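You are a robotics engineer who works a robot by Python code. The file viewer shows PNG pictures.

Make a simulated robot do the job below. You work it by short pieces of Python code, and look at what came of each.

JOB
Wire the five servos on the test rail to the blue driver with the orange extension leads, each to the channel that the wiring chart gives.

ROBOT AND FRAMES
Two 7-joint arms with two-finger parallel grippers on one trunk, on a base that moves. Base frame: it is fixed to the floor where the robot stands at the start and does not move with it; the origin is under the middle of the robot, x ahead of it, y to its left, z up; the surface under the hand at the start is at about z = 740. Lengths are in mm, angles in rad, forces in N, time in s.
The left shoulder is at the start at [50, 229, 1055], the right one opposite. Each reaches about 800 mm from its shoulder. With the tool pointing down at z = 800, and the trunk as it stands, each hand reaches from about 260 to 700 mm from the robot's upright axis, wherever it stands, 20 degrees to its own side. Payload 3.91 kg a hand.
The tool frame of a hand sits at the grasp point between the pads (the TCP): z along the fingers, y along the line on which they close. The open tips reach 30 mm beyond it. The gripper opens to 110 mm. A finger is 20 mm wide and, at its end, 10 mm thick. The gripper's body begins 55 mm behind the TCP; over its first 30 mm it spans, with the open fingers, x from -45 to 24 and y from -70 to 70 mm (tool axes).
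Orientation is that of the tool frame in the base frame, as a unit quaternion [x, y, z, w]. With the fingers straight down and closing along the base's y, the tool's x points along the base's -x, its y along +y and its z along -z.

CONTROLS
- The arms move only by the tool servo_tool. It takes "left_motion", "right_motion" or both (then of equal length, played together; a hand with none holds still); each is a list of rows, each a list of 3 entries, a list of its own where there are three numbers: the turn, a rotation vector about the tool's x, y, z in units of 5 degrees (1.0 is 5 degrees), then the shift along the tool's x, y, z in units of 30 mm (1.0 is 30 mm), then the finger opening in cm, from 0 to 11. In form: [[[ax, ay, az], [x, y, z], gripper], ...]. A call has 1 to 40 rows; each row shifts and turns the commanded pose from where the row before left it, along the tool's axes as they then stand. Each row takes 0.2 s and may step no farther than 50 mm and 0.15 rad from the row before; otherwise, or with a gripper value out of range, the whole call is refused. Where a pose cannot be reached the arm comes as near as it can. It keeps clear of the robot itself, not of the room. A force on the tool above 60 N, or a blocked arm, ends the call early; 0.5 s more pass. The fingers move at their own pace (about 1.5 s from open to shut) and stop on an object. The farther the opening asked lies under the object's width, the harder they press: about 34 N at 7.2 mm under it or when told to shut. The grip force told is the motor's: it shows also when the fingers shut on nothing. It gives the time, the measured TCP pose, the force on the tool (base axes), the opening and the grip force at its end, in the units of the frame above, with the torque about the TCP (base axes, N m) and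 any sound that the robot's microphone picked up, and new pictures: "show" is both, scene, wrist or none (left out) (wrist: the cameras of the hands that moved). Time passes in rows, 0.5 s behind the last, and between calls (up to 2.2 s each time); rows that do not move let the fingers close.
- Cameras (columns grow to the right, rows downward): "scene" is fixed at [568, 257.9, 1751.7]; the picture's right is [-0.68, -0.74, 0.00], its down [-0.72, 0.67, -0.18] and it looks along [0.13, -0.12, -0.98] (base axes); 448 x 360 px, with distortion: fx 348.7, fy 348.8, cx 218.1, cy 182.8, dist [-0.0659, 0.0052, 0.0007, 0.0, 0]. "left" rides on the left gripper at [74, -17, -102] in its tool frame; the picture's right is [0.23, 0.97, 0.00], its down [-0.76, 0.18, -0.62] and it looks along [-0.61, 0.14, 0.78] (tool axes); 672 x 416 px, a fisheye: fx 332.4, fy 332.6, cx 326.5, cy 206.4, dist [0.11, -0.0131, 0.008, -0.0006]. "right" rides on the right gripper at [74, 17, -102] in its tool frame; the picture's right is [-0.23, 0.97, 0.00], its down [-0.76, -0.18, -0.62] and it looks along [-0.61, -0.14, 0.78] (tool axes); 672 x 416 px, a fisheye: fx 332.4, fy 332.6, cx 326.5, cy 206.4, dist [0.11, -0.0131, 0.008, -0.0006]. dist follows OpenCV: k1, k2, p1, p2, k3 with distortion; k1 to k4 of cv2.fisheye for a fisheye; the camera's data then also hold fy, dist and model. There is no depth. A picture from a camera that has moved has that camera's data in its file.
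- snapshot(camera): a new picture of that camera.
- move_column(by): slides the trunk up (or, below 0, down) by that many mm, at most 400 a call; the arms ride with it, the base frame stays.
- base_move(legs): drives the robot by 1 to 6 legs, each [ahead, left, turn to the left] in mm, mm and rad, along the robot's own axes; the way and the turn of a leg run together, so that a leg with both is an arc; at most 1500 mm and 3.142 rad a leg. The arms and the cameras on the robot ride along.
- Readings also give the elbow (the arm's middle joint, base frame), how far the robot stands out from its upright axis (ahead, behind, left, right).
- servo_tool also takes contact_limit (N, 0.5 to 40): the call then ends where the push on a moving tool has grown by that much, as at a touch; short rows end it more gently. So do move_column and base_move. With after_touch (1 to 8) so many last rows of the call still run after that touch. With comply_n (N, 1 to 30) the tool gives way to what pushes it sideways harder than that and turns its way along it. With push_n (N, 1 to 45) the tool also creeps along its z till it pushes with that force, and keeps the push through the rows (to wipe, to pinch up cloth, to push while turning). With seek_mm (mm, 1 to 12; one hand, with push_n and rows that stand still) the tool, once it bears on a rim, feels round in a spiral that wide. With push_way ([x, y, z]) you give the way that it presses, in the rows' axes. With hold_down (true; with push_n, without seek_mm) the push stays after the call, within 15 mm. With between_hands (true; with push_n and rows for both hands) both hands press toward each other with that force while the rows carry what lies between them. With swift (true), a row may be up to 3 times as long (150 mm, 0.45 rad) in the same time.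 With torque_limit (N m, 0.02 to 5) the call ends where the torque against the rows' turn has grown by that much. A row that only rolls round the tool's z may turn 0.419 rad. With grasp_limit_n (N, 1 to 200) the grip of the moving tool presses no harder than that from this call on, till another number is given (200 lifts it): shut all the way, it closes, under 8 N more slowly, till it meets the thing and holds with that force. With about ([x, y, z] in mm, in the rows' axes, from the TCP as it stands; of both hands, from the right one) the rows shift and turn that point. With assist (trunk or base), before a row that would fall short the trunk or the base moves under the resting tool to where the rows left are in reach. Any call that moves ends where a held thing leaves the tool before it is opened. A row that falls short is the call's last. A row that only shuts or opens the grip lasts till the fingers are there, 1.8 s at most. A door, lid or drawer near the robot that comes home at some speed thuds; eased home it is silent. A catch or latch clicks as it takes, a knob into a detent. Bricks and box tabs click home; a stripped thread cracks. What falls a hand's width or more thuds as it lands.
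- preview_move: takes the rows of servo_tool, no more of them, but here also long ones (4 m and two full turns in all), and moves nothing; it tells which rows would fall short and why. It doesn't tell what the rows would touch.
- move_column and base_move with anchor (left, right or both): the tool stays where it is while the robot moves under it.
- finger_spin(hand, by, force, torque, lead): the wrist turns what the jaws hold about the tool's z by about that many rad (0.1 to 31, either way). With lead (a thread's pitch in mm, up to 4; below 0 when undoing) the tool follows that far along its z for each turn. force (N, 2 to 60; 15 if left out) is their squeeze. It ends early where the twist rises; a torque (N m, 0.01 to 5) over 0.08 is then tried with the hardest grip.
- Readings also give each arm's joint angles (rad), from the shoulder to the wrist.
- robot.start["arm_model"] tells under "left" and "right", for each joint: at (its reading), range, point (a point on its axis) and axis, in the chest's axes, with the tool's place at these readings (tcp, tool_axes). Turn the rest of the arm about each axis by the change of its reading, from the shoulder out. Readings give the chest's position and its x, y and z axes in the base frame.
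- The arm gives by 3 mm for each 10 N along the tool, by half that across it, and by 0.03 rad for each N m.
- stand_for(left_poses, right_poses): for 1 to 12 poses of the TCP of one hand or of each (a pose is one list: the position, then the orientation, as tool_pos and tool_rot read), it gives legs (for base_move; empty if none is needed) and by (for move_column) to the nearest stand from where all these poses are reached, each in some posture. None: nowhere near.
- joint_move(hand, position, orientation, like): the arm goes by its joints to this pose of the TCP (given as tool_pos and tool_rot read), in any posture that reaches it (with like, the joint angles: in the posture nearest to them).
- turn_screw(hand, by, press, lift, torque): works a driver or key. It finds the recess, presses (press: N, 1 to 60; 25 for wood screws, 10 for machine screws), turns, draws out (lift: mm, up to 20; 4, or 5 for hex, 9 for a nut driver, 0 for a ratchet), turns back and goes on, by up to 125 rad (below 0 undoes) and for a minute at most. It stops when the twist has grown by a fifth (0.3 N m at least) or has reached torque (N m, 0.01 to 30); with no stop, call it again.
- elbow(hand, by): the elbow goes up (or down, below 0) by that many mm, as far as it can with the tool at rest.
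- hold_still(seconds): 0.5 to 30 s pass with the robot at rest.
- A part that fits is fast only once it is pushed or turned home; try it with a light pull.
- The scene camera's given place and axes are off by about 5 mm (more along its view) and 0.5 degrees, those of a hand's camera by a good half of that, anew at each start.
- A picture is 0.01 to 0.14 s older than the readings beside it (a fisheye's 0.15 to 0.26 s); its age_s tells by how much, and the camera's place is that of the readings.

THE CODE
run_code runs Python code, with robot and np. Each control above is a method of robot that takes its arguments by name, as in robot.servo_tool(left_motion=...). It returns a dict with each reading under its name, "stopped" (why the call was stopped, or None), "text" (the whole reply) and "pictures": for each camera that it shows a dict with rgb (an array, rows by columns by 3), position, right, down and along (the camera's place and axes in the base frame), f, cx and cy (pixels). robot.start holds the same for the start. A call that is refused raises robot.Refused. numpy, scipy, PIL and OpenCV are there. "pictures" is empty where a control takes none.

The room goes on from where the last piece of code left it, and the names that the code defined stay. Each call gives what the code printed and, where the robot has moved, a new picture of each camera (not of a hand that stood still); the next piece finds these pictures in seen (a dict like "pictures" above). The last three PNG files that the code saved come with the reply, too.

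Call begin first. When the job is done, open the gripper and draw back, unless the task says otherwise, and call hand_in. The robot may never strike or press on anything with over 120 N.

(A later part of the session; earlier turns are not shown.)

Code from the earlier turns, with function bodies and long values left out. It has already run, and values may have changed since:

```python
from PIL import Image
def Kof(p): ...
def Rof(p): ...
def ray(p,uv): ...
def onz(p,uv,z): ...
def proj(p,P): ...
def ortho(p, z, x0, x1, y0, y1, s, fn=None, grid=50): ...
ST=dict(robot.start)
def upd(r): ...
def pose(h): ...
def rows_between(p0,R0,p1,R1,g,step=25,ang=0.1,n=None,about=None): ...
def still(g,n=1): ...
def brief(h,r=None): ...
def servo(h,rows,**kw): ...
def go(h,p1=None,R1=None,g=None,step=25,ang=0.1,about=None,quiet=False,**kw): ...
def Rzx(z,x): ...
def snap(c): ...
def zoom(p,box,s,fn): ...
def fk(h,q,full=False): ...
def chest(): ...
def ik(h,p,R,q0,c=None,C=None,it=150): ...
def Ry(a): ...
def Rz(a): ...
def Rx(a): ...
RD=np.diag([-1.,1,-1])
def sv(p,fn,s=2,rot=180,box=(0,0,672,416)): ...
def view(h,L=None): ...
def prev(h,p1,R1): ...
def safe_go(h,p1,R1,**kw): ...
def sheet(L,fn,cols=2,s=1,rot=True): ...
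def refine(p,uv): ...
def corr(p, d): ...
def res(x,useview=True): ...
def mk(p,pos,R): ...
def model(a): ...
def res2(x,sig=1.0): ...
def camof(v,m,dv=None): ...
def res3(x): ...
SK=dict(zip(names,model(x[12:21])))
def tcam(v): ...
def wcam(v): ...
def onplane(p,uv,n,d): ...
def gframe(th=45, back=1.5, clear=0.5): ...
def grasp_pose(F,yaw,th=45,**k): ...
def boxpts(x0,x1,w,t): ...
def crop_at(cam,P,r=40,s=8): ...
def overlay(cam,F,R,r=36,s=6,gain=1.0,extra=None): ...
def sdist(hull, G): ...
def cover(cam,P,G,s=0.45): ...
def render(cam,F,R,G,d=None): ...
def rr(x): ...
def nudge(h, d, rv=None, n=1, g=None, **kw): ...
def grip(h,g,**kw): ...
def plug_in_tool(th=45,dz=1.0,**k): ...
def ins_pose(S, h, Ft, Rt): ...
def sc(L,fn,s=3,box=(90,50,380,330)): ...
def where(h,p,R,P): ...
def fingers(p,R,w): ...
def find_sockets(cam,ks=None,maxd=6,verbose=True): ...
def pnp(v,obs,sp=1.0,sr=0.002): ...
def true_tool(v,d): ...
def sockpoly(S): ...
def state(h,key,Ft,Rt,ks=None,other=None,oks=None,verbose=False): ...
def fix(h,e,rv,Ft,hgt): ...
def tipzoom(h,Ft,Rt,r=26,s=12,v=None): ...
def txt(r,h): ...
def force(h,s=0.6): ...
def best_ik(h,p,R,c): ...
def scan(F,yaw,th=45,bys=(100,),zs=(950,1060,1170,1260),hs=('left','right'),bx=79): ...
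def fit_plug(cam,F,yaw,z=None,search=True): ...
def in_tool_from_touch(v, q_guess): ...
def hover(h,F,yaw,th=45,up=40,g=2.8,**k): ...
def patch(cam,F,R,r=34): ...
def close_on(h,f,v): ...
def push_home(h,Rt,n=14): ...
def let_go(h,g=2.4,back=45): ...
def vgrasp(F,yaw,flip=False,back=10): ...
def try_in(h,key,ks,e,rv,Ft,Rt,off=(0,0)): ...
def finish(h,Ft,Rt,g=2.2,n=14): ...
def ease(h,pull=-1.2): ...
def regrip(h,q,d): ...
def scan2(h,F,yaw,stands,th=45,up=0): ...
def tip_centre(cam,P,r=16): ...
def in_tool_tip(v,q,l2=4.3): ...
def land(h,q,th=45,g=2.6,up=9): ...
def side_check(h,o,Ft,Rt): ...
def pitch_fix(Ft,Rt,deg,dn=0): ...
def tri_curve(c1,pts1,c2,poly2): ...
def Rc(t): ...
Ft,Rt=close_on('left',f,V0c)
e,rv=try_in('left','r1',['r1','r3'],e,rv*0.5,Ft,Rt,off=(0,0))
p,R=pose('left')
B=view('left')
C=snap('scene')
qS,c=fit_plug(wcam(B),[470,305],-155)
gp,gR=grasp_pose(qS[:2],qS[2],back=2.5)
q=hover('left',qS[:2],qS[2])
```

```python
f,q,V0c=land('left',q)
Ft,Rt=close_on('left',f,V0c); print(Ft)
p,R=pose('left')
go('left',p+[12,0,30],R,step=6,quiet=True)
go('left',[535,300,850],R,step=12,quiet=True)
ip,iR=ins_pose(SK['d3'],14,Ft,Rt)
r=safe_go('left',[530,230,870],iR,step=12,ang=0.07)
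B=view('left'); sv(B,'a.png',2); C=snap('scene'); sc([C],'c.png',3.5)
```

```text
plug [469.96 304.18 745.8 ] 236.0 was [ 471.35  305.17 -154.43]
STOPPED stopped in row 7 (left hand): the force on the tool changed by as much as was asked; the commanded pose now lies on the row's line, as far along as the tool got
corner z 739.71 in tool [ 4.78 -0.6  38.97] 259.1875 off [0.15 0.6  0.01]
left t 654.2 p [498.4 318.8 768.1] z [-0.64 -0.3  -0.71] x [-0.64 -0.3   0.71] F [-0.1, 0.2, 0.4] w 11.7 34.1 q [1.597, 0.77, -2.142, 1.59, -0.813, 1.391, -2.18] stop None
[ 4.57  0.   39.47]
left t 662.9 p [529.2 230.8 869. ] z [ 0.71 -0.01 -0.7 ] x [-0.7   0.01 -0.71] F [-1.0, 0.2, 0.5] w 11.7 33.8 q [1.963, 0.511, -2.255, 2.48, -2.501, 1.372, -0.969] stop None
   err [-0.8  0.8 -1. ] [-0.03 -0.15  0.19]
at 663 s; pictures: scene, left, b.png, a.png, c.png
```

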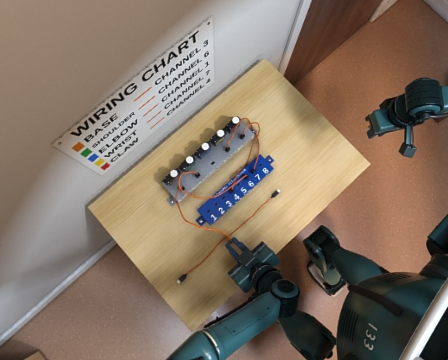

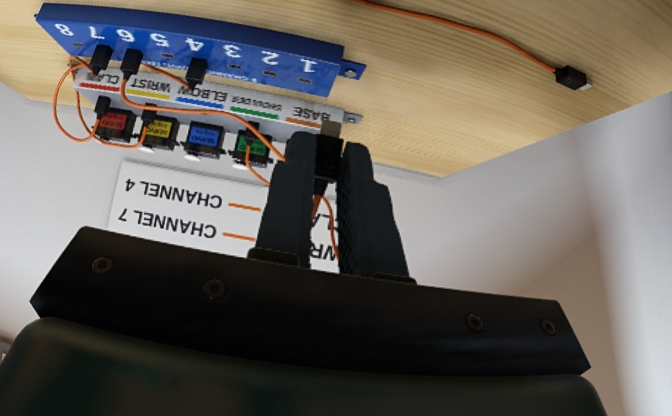

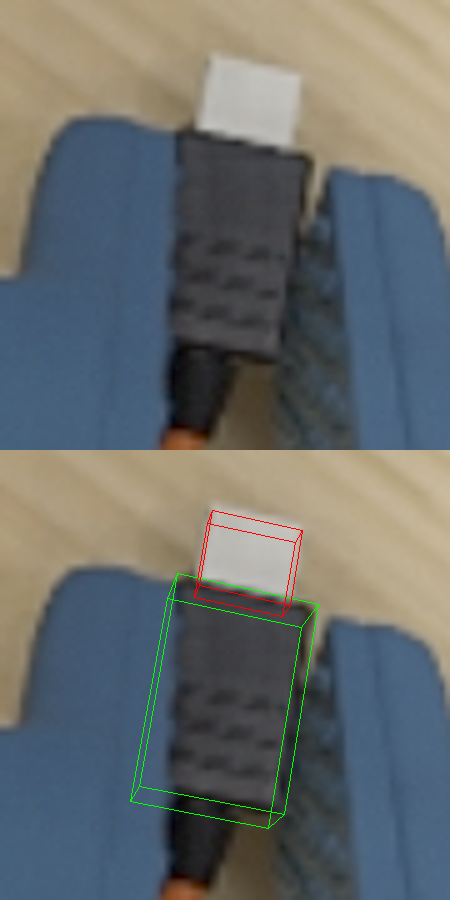

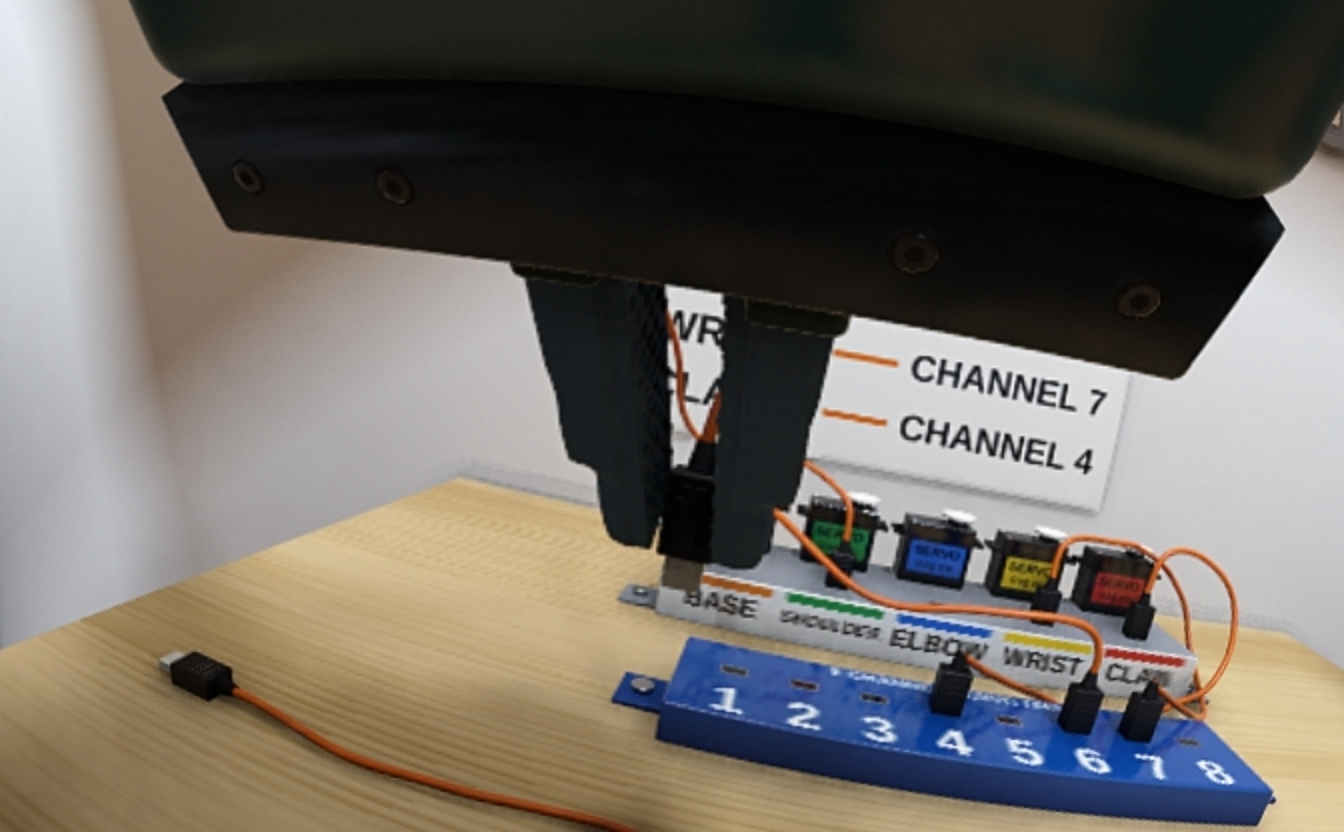

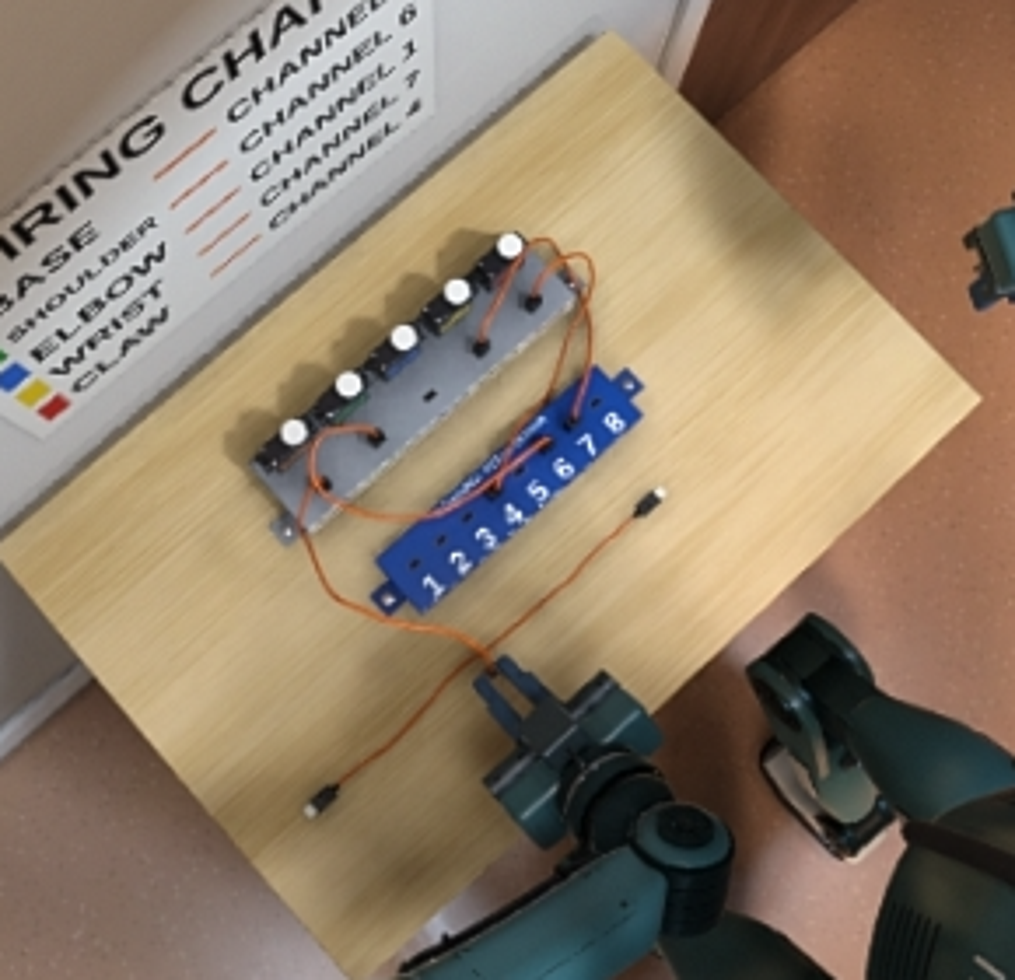

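```python
safe_go('left',ip+[-55,15,25],iR,step=8,quiet=True)
safe_go('left',ip+[-30,2,3],iR,step=6,quiet=True)
safe_go('left',ip,iR,step=4,contact_limit=3.5)
e,rv=state('left','d3',Ft,Rt,ks=['d1','d2','d3','d5','d8'],verbose=True)
```

```text
left t 669.5 p [631.9 155.8 803.2] z [ 0.71 -0.02 -0.7 ] x [-0.7   0.01 -0.71] F [0.0, -0.2, 0.0] w 11.7 33.7 q [1.747, 0.25, -2.215, 1.944, -2.496, 1.185, -1.072] stop None
   err [-0.32  0.09  0.08] [-0.09 -0.15  0.04]
d1 [443.89 138.19] [-0.5   0.16] 1.3 True
d2 [391.07 124.37] [-2.41  0.07] 0.65 True
d3 [333.38 110.62] [3.83 1.29] 0.5 False
d5 [212.17  86.22] [0.75 0.75] 0.75 True
d8 [52.63 63.71] [1.26 0.83] 0.82 True
pnp [-0.98 -0.11  0.21] [ 0.05  0.   -0.03] rms 0.7111186901943939
['d1', 'd2', 'd5', 'd8'] tip-socket [-1.49 -0.04  6.75] turn needed [ 0.04  0.15 -0.01]
at 670 s; pictures: scene, left, a.png
```

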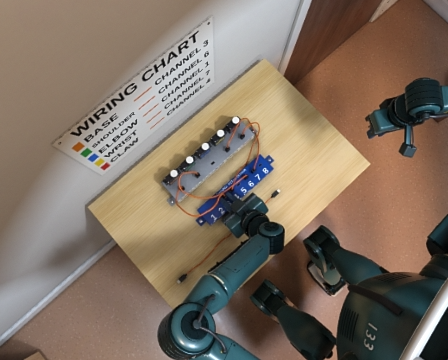

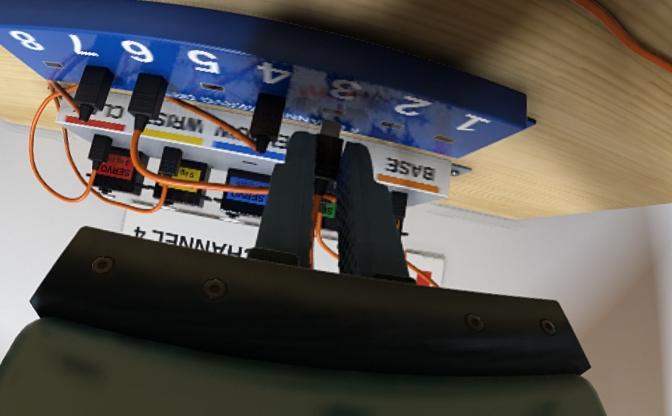

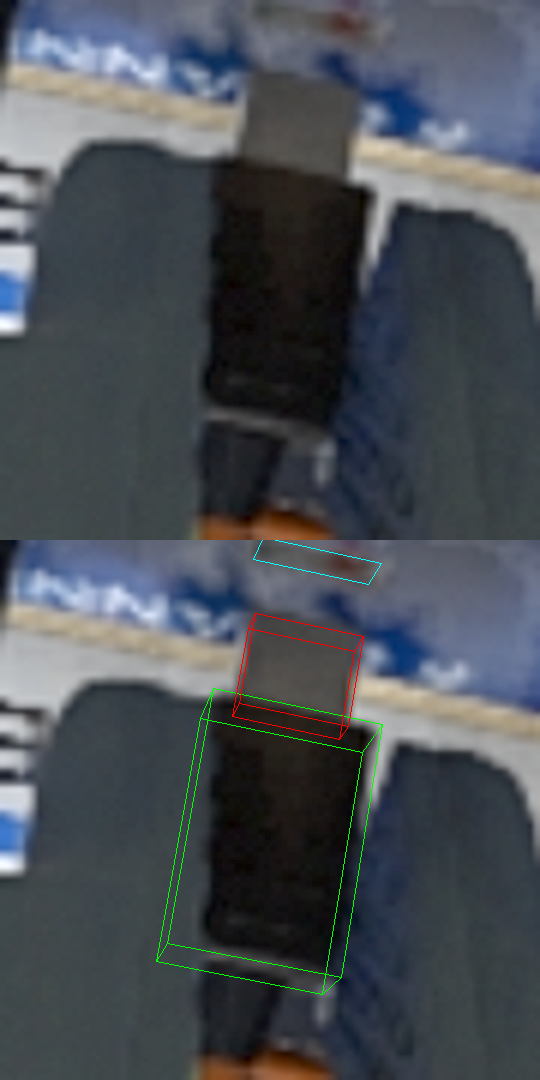

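```python
e,rv=try_in('left','d3',['d1','d2','d5','d8'],e,rv*0.5,Ft,Rt,off=(0,0))
Image.open('a.png').save('c.png')
if e[2]<-1.0: finish('left',Ft,Rt,g=1.8)
```

```text
pnp [-0.56  0.3   1.05] [-0.02  0.   -0.12] rms 0.06466248018936528
['d1', 'd5', 'd8'] tip-socket [0.75 0.34 1.72] turn needed [-0.25 -0.25  0.05]
STOPPED stopped in row 11 (left hand): the force on the tool changed by as much as was asked; the commanded pose now lies on the row's line, as far along as the tool got
[ 1.6 -0.2 -4.8]
pnp [-1.48  1.11 -0.45] [-0.04  0.01 -0.14] rms 0.09083717612794054
['d1', 'd5', 'd8'] tip-socket [ 0.57  0.04 -2.26] turn needed [-0.19  0.26 -0.03]
heard: snap
stops so far: 1
sank [-2.   1.5 -6.2] F [0.7, 1.6, 13.1]
pull [ 3.4  1.1 -2.4] rose [ 1.7 -1.5  0.9]
[-0.7 -0.3  0.4]
at 689 s; pictures: scene, left, c.png, b.png, a.png
```

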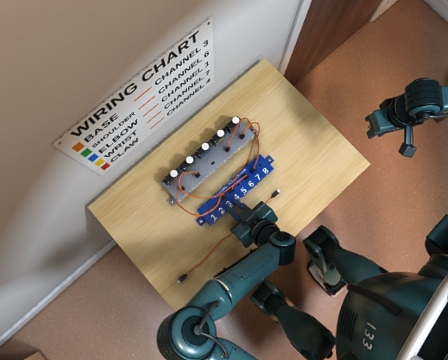

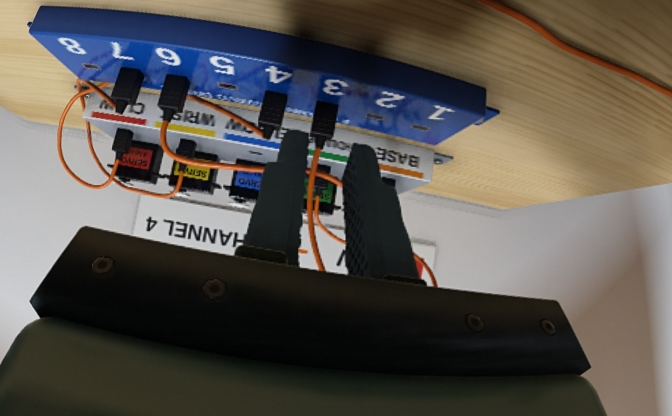

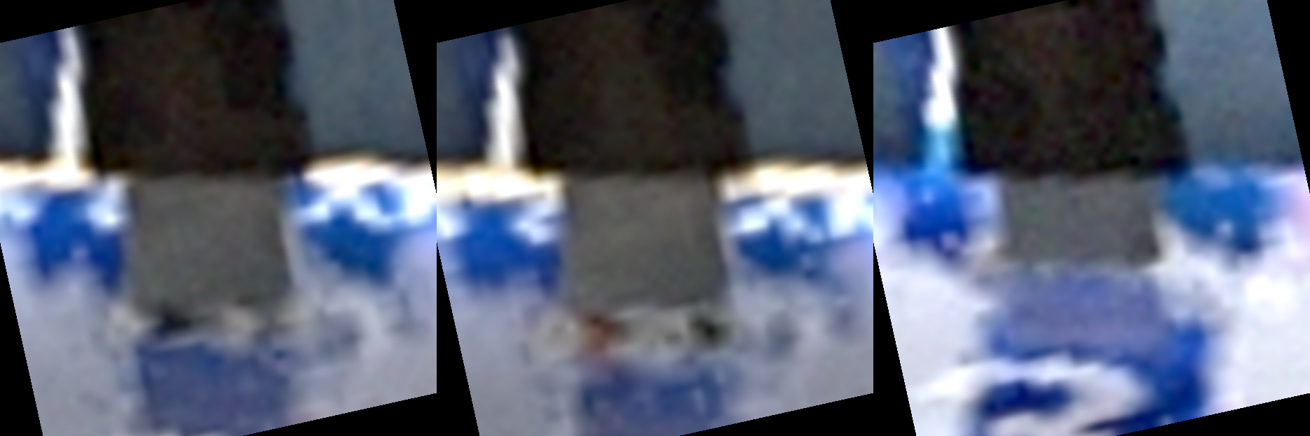

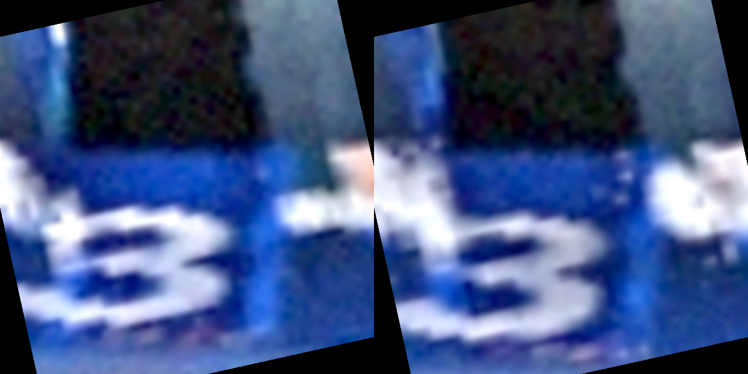

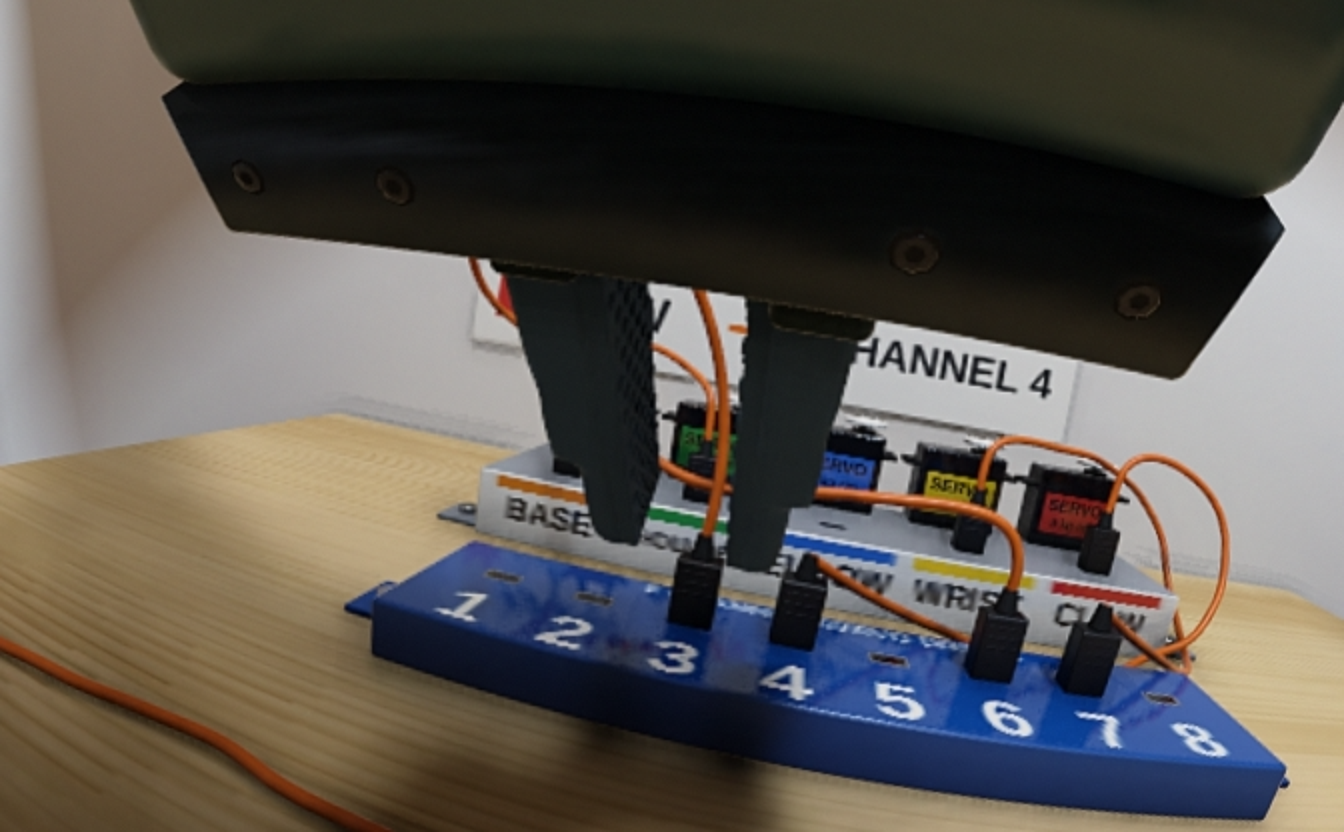

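```python
p,R=pose('left'); go('left',p+[-60,0,30],R,step=10,quiet=True)
safe_go('left',[520,330,940],RD,g=11,quiet=True)
B=view('left'); q2,c=fit_plug(wcam(B),[572,406],90); print(q2,c)
safe_go('left',[380,560,980],Rz(25)@RD,quiet=True)
scan2('right',q2[:2],90,[(147,110,0,1060),(147,200,0,1060),(147,170,0.2,1060),(147,130,0.3,1060)])
ip,iR=ins_pose(SK['r3'],14,Ft,Rt)
for st in[(147,170,0.2,1060),(147,130,0.3,1060)]: print(ik('right',ip,iR,[1.7,.2,-2.2,1.4,-2.2,.85,-1.5],np.array([st[0],st[1],st[3]],float),Rz(np.degrees(st[2]))))
```

```text
[570.15 405.46  88.33] 10.924598309873343
(147, 110, 0, 1060) (array([ 1.25, -0.19, -1.68,  1.09, -1.55,  0.64, -0.41]), np.float64(0.21))
(147, 200, 0, 1060) (array([ 1.28,  0.11, -1.71,  1.43, -1.59,  0.61, -0.34]), np.float64(0.51))
(147, 170, 0.2, 1060) (array([ 1.33,  0.27, -1.76,  1.55, -1.77,  0.53, -0.05]), np.float64(0.67))
(147, 130, 0.3, 1060) (array([ 1.34,  0.27, -1.78,  1.53, -1.85,  0.52,  0.09]), np.float64(0.67))
(array([ 1.83,  0.52, -2.27,  1.84, -2.41,  1.07, -1.19]), np.float64(6.186139624023018e-07), np.float64(0.2936832192436518))
(array([ 1.83,  0.54, -2.27,  1.87, -2.39,  1.14, -1.13]), np.float64(1.2876598307200154e-06), np.float64(0.2909252577497927))
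at 695 s; pictures: scene, left
```

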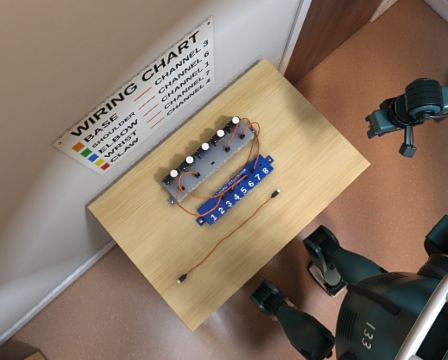

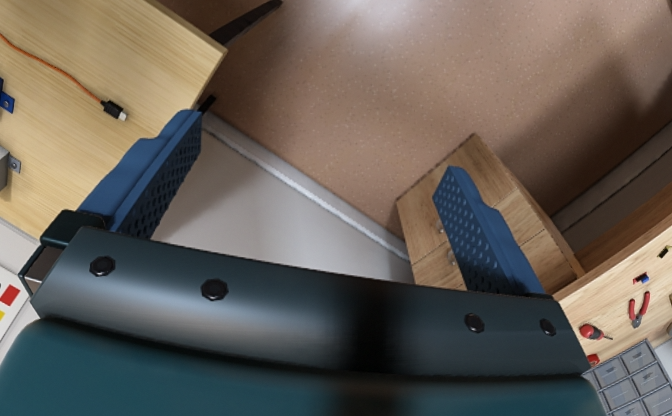

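```python
v=view('left'); print(onz(wcam(v),[(560,300),(671,215)],800),onz(wcam(v),[(398,203),(473,133)],0),ST['stands out'],ST['left_elbow'])
safe_go('left',[370,500,980],Rz(25)@RD,quiet=True)
r=upd(robot.base_move(legs=[[0,60,0]],contact_limit=15)); print(r['stopped'],ST['robot x, y, heading'],ST['stands out'])
gp,gR=grasp_pose(q2[:2],q2[2],back=2.5)
safe_go('right',[520,60,960],Rz(-85)@RD,g=2.8,quiet=True)
safe_go('right',gp+[-30,-20,150],gR,quiet=True)
safe_go('right',gp+[0,0,80],gR,quiet=True)
q=hover('right',q2[:2],q2[2])
```

```text
[[ 410.43 1079.25  800.  ]
 [ 191.59 1061.94  800.  ]] [[ 794.   1266.52    0.  ]
 [ 384.15 1256.46    0.  ]] [400.0, 295.0, 588.0, 592.0] [121.7, 642.1, 1036.5]
None [147.2, 172.8, 0.009] [400.0, 295.0, 597.0, 591.0]
right t 706.1 p [569.8 375.1 808.1] z [ 0.02  0.71 -0.71] x [0.02 0.71 0.71] F [0.0, 0.3, -0.4] w 27.8 0.0 q [1.342, 0.042, -1.689, 1.415, -1.627, 0.639, -0.218] stop None
   err [ 0.54  0.41 -0.68] [-0.14 -0.19  0.02]
plug [570.08 405.69  89.04] 70.69260709949464
at 707 s; pictures: scene, right, left, a.png
```

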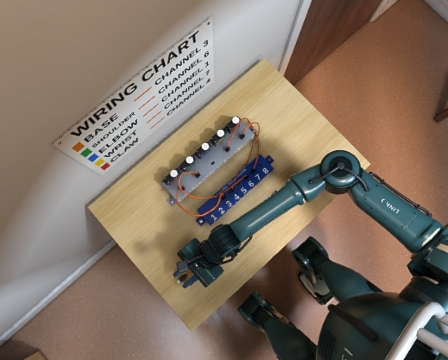

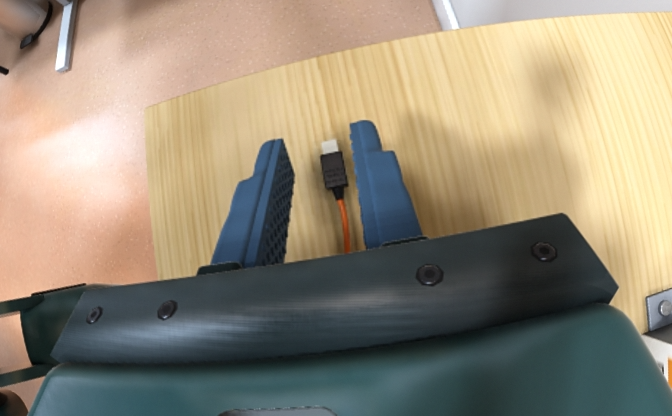

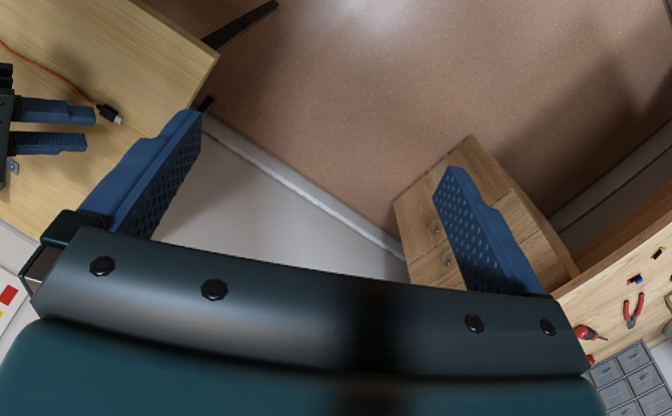

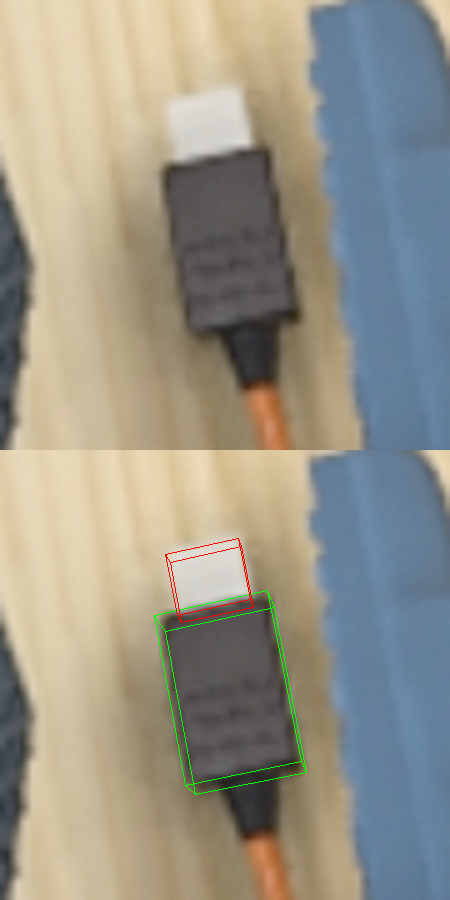

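```python
f,q,V0c=land('right',q)
Ft,Rt=close_on('right',f,V0c); print(Ft)
p,R=pose('right')
go('right',p+[-3,-5,30],R,step=6,quiet=True)
safe_go('right',[545,310,920],R,step=12,quiet=True)
safe_go('right',[545,170,1030],R,step=12,quiet=True)
ip,iR=ins_pose(SK['r3'],14,Ft,Rt)
r=safe_go('right',[620,20,1010],iR,step=12,ang=0.07)
r=safe_go('right',[700,10,930],iR,step=10)
B=view('right'); sv(B,'a.png',2); C=snap('scene'); sc([C],'c.png',3.5)
```

```text
plug [570.54 405.75 745.8 ] 235.75 was [570.08 405.69  89.04]
STOPPED stopped in row 10 (right hand): the force on the tool changed by as much as was asked; the commanded pose now lies on the row's line, as far along as the tool got
corner z 740.15 in tool [ 4.44 -0.04 38.7 ] 268.1875 off [-0.28  0.04 -0.04]
right t 714.0 p [570.7 375.6 768.4] z [ 0.01  0.71 -0.71] x [0.01 0.71 0.71] F [0.2, 0.2, 0.2] w 11.5 34.6 q [1.257, 0.023, -1.707, 1.337, -1.609, 0.6, -0.332] stop None
[ 4.23 -0.3  39.2 ]
right t 728.7 p [ 621.2   20.4 1010.8] z [ 0.7  -0.02 -0.71] x [-0.71  0.02 -0.7 ] F [0.0, -0.2, -0.5] w 11.5 34.2 q [1.927, 0.813, -1.663, 2.197, -2.046, 1.452, -1.689] stop None
   err [1.2 0.4 0.8] [-0.26  0.29 -0.15]
right t 731.5 p [700.    9.1 927.9] z [ 0.7  -0.02 -0.71] x [-0.71  0.02 -0.7 ] F [-0.1, 0.6, -0.1] w 11.5 34.3 q [1.749, 0.757, -1.791, 1.948, -2.26, 1.213, -1.74] stop None
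   err [ 0.  -0.9 -2.1] [ 0.1   0.29 -0.13]
at 732 s; pictures: scene, right, b.png, a.png, c.png
```

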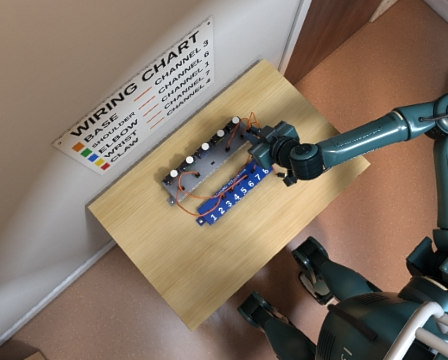

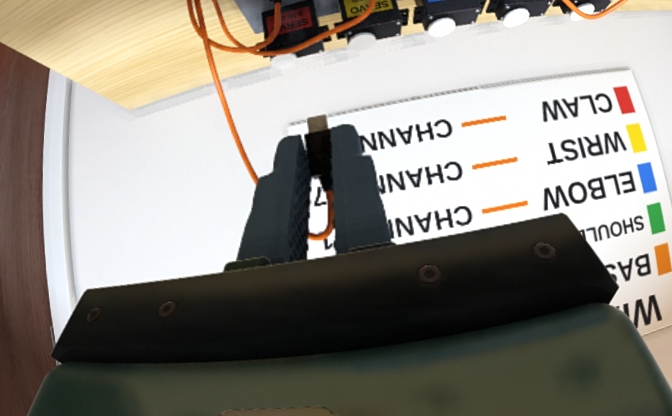

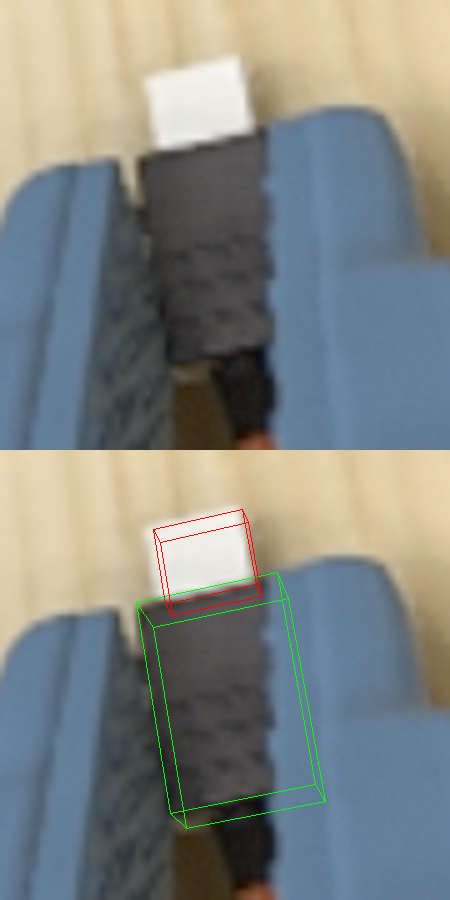

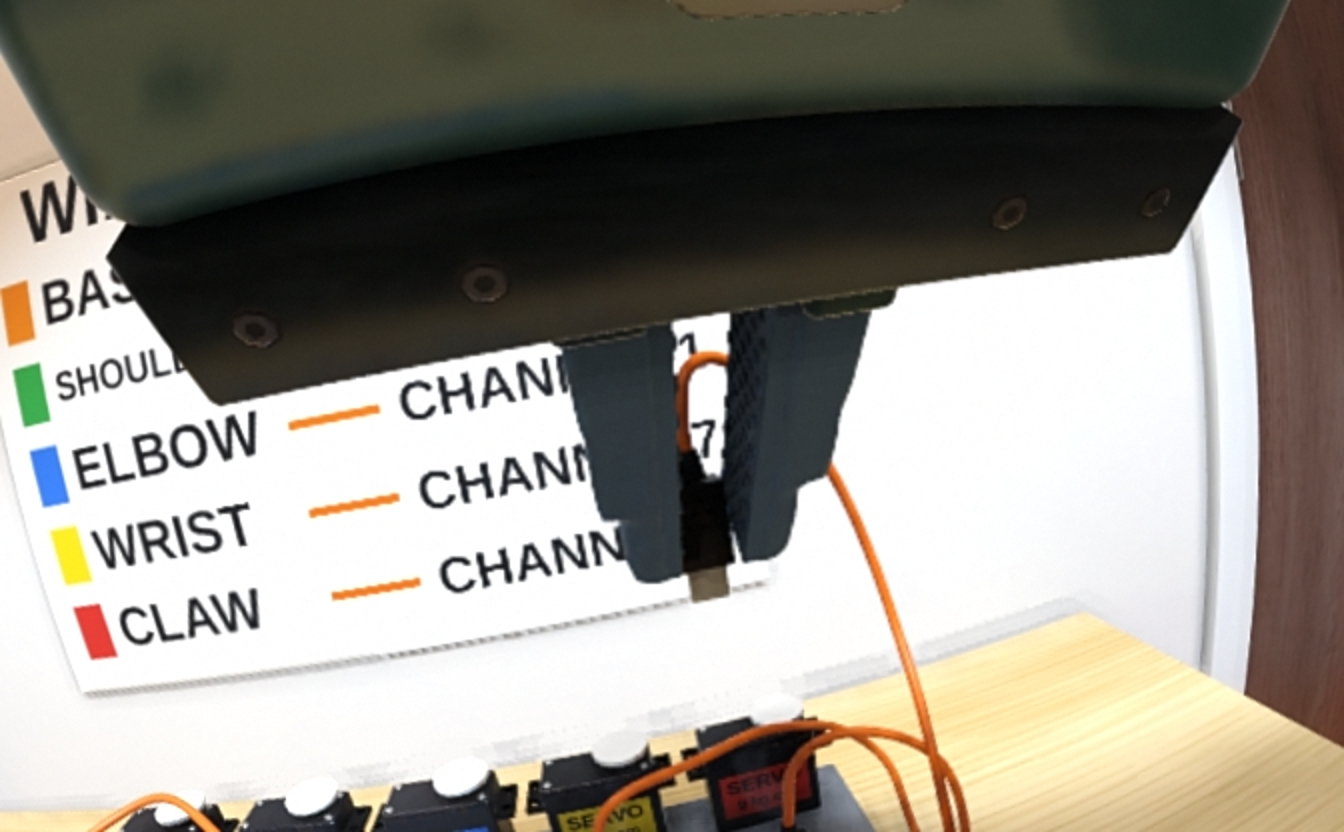

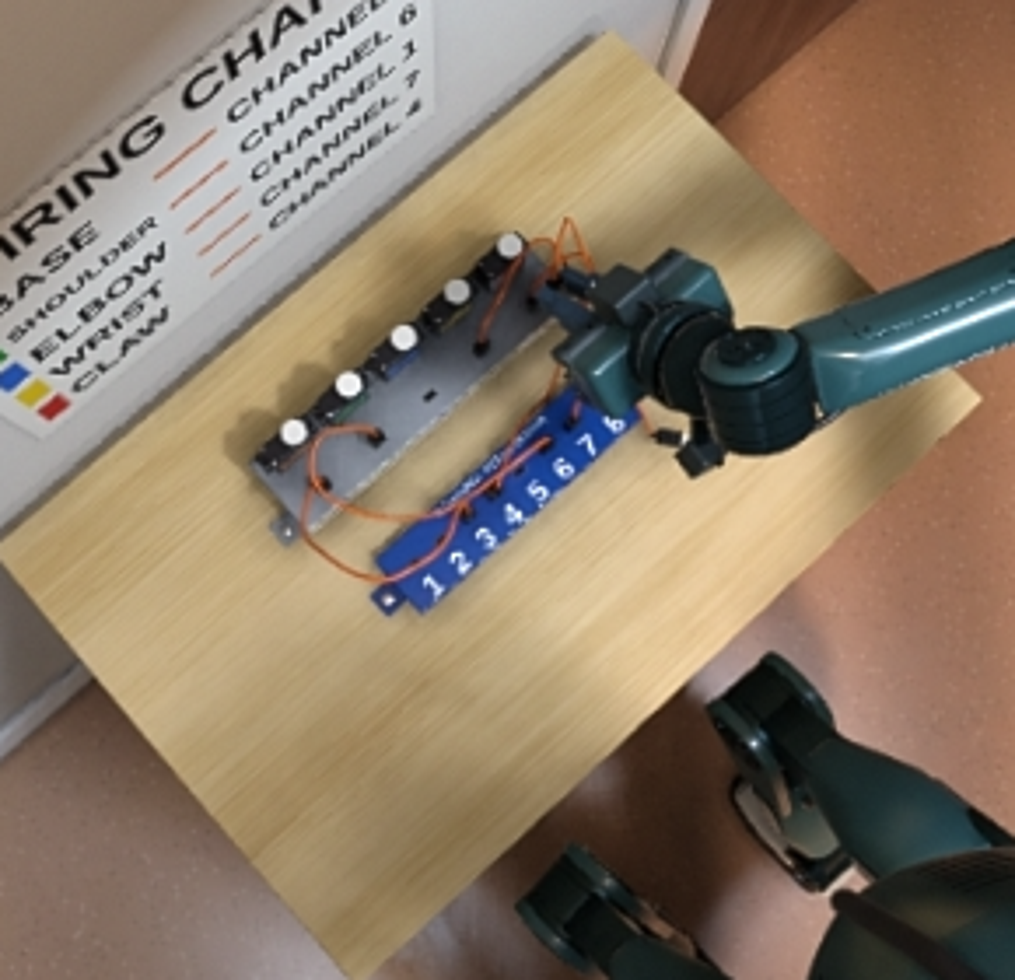

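```python
go('right',ip+[-6,-40,62],iR,step=8,quiet=True,contact_limit=3)
go('right',ip+[-2,-14,22],iR,step=5,quiet=True,contact_limit=3)
go('right',ip,iR,step=4,contact_limit=3)
e,rv=state('right','r3',Ft,Rt,ks=['r3'],verbose=True)
B=view('right'); sv(B,'b.png',2)
```

```text
right t 740.0 p [727.6 109.  813.9] z [ 0.7  -0.02 -0.71] x [-0.71  0.02 -0.7 ] F [0.5, -0.6, -0.7] w 11.5 34.3 q [1.506, 0.391, -1.854, 1.635, -2.482, 1.169, -1.543] stop None
   err [ 0.35 -0.77 -0.91] [-0.15  0.08 -0.11]
r3 [316.7  106.13] [0.76 0.09] 0.97 True
pnp [-0.09 -0.34 -0.09] [-0.  0. -0.] rms 0.003220218958359634
['r3'] tip-socket [ 0.01 -1.25  5.67] turn needed [ 0.16 -0.08  0.11]
at 741 s; pictures: scene, right, a.png, b.png
```

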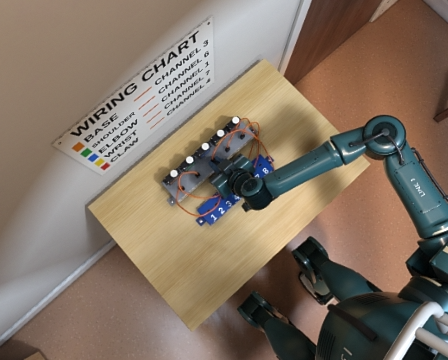

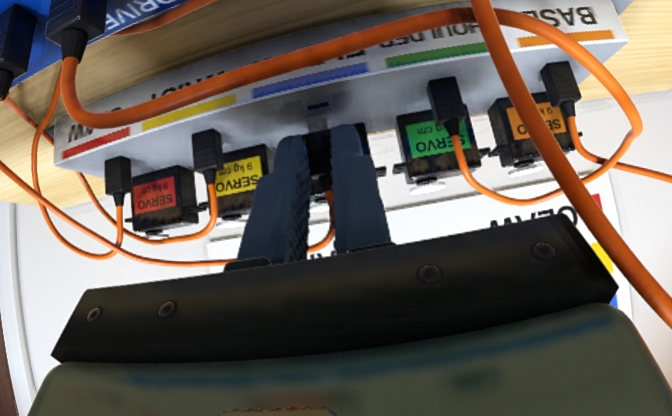

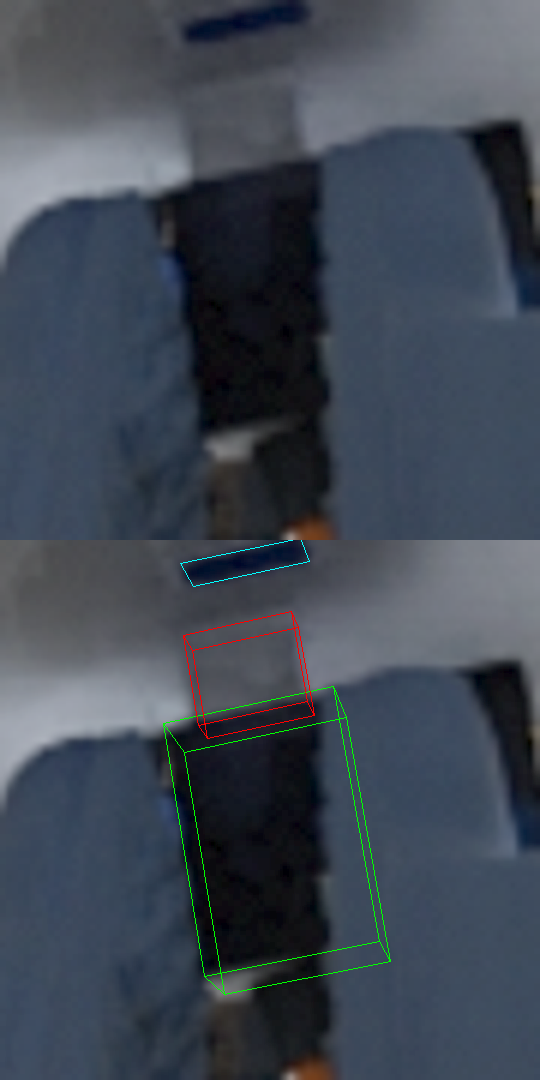

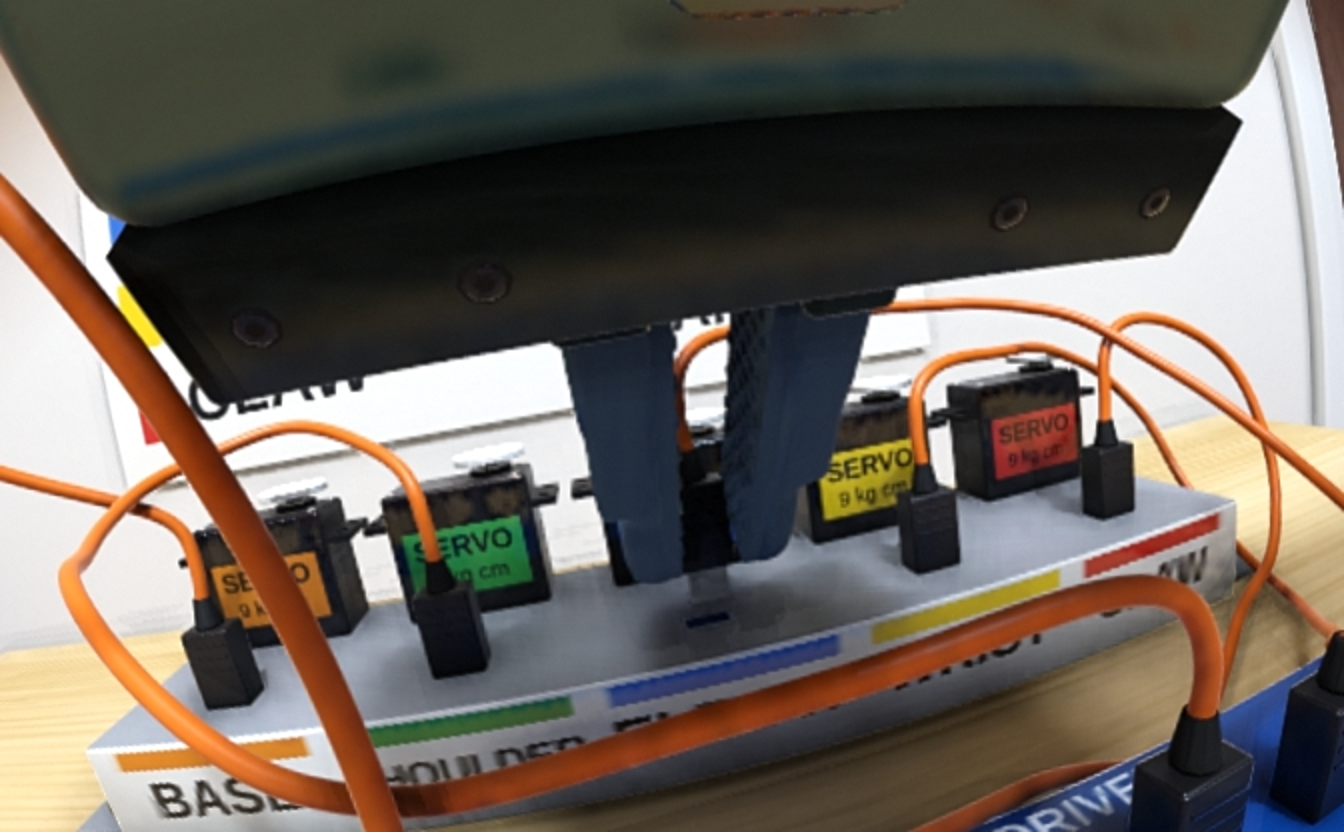

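```python
fix('right',e+[0,0.2,0],rv*0.5,Ft,2.0)
e,rv=state('right','r3',Ft,Rt,ks=['r3']); z0=tipzoom('right',Ft,Rt)
p0,_=pose('right'); r=nudge('right',[0,0,-9],n=14,contact_limit=5); print(pose('right')[0]-p0)
z2=tipzoom('right',Ft,Rt); p,R=pose('right'); print('tip by reading',p+R@(Ft+Rt@[7.5,0,0])-SK['r3']); sheet([z0,z2],'a.png',cols=2,s=0.9)
```

```text
pnp [ 0.3  -0.46  1.13] [-0.   -0.01 -0.  ] rms 0.008946155376323334
['r3'] tip-socket [0.1  0.23 2.09] turn needed [ 0.16 -0.07  0.11]
STOPPED stopped in row 12 (right hand): the force on the tool changed by as much as was asked; the commanded pose now lies on the row's line, as far along as the tool got
[ 0.4  0.  -4.2]
tip by reading [ 0.53  0.65 -2.93]
at 746 s; pictures: scene, right, a.png
```

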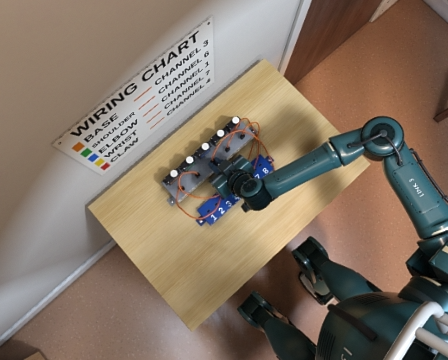

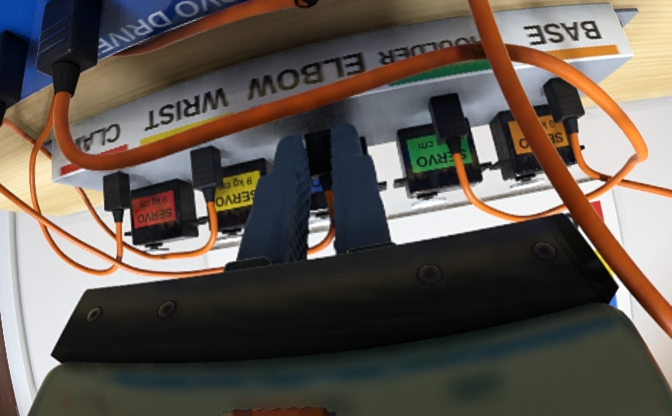

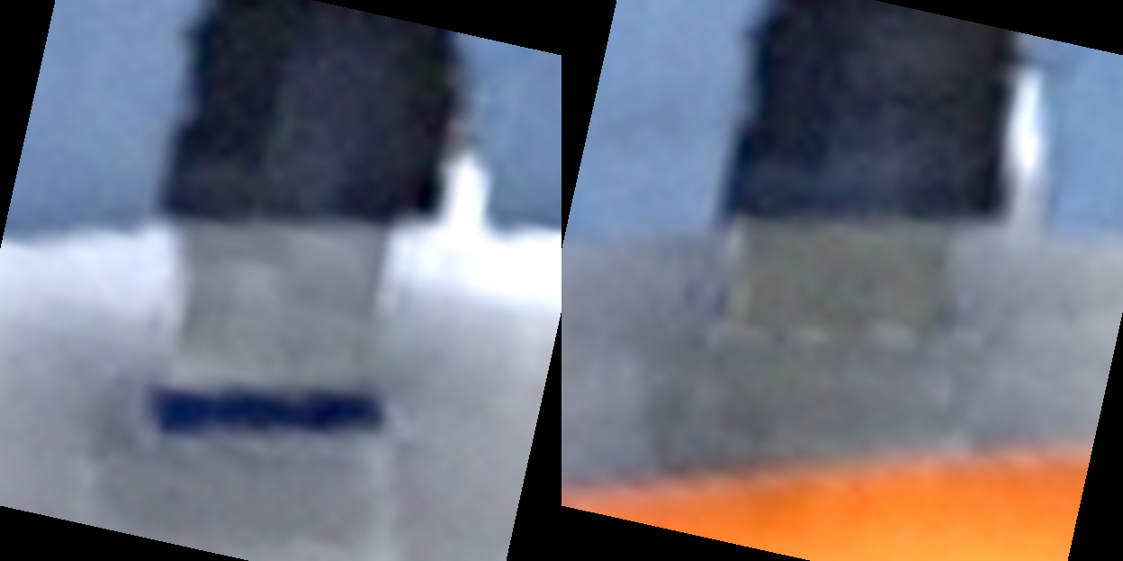

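```python
ok=push_home('right',Rt); z0=tipzoom('right',Ft,Rt)
if ok:
    ease('right'); z1=tipzoom('right',Ft,Rt); sheet([z0,z1],'b.png',s=0.6)
    nudge('right',[0,0,-1.2]); grip('right',2.2); print(force('right'))
    p,R=pose('right'); go('right',p+[-18,0,22],R,step=4,quiet=True,contact_limit=3)
    B=view('right'); sv(B,'a.png',2)
    go('right',p+[-45,-15,75],R,step=6,quiet=True,contact_limit=3)
    go('right',p+[-80,-70,130],R,step=8,quiet=True,contact_limit=3)
    C=snap('scene'); sc([C],'c.png',3.5)
```

```text
heard: snap
stops so far: 1
sank [-1.3  0.  -5. ] F [-1.1, -0.5, 14.6]
pull [ 2.2  2.9 -2.1] rose [ 1.  -1.1 -0.6]
[ 0.9 -0.2 -0.7]
at 766 s; pictures: scene, right, b.png, a.png, c.png
```

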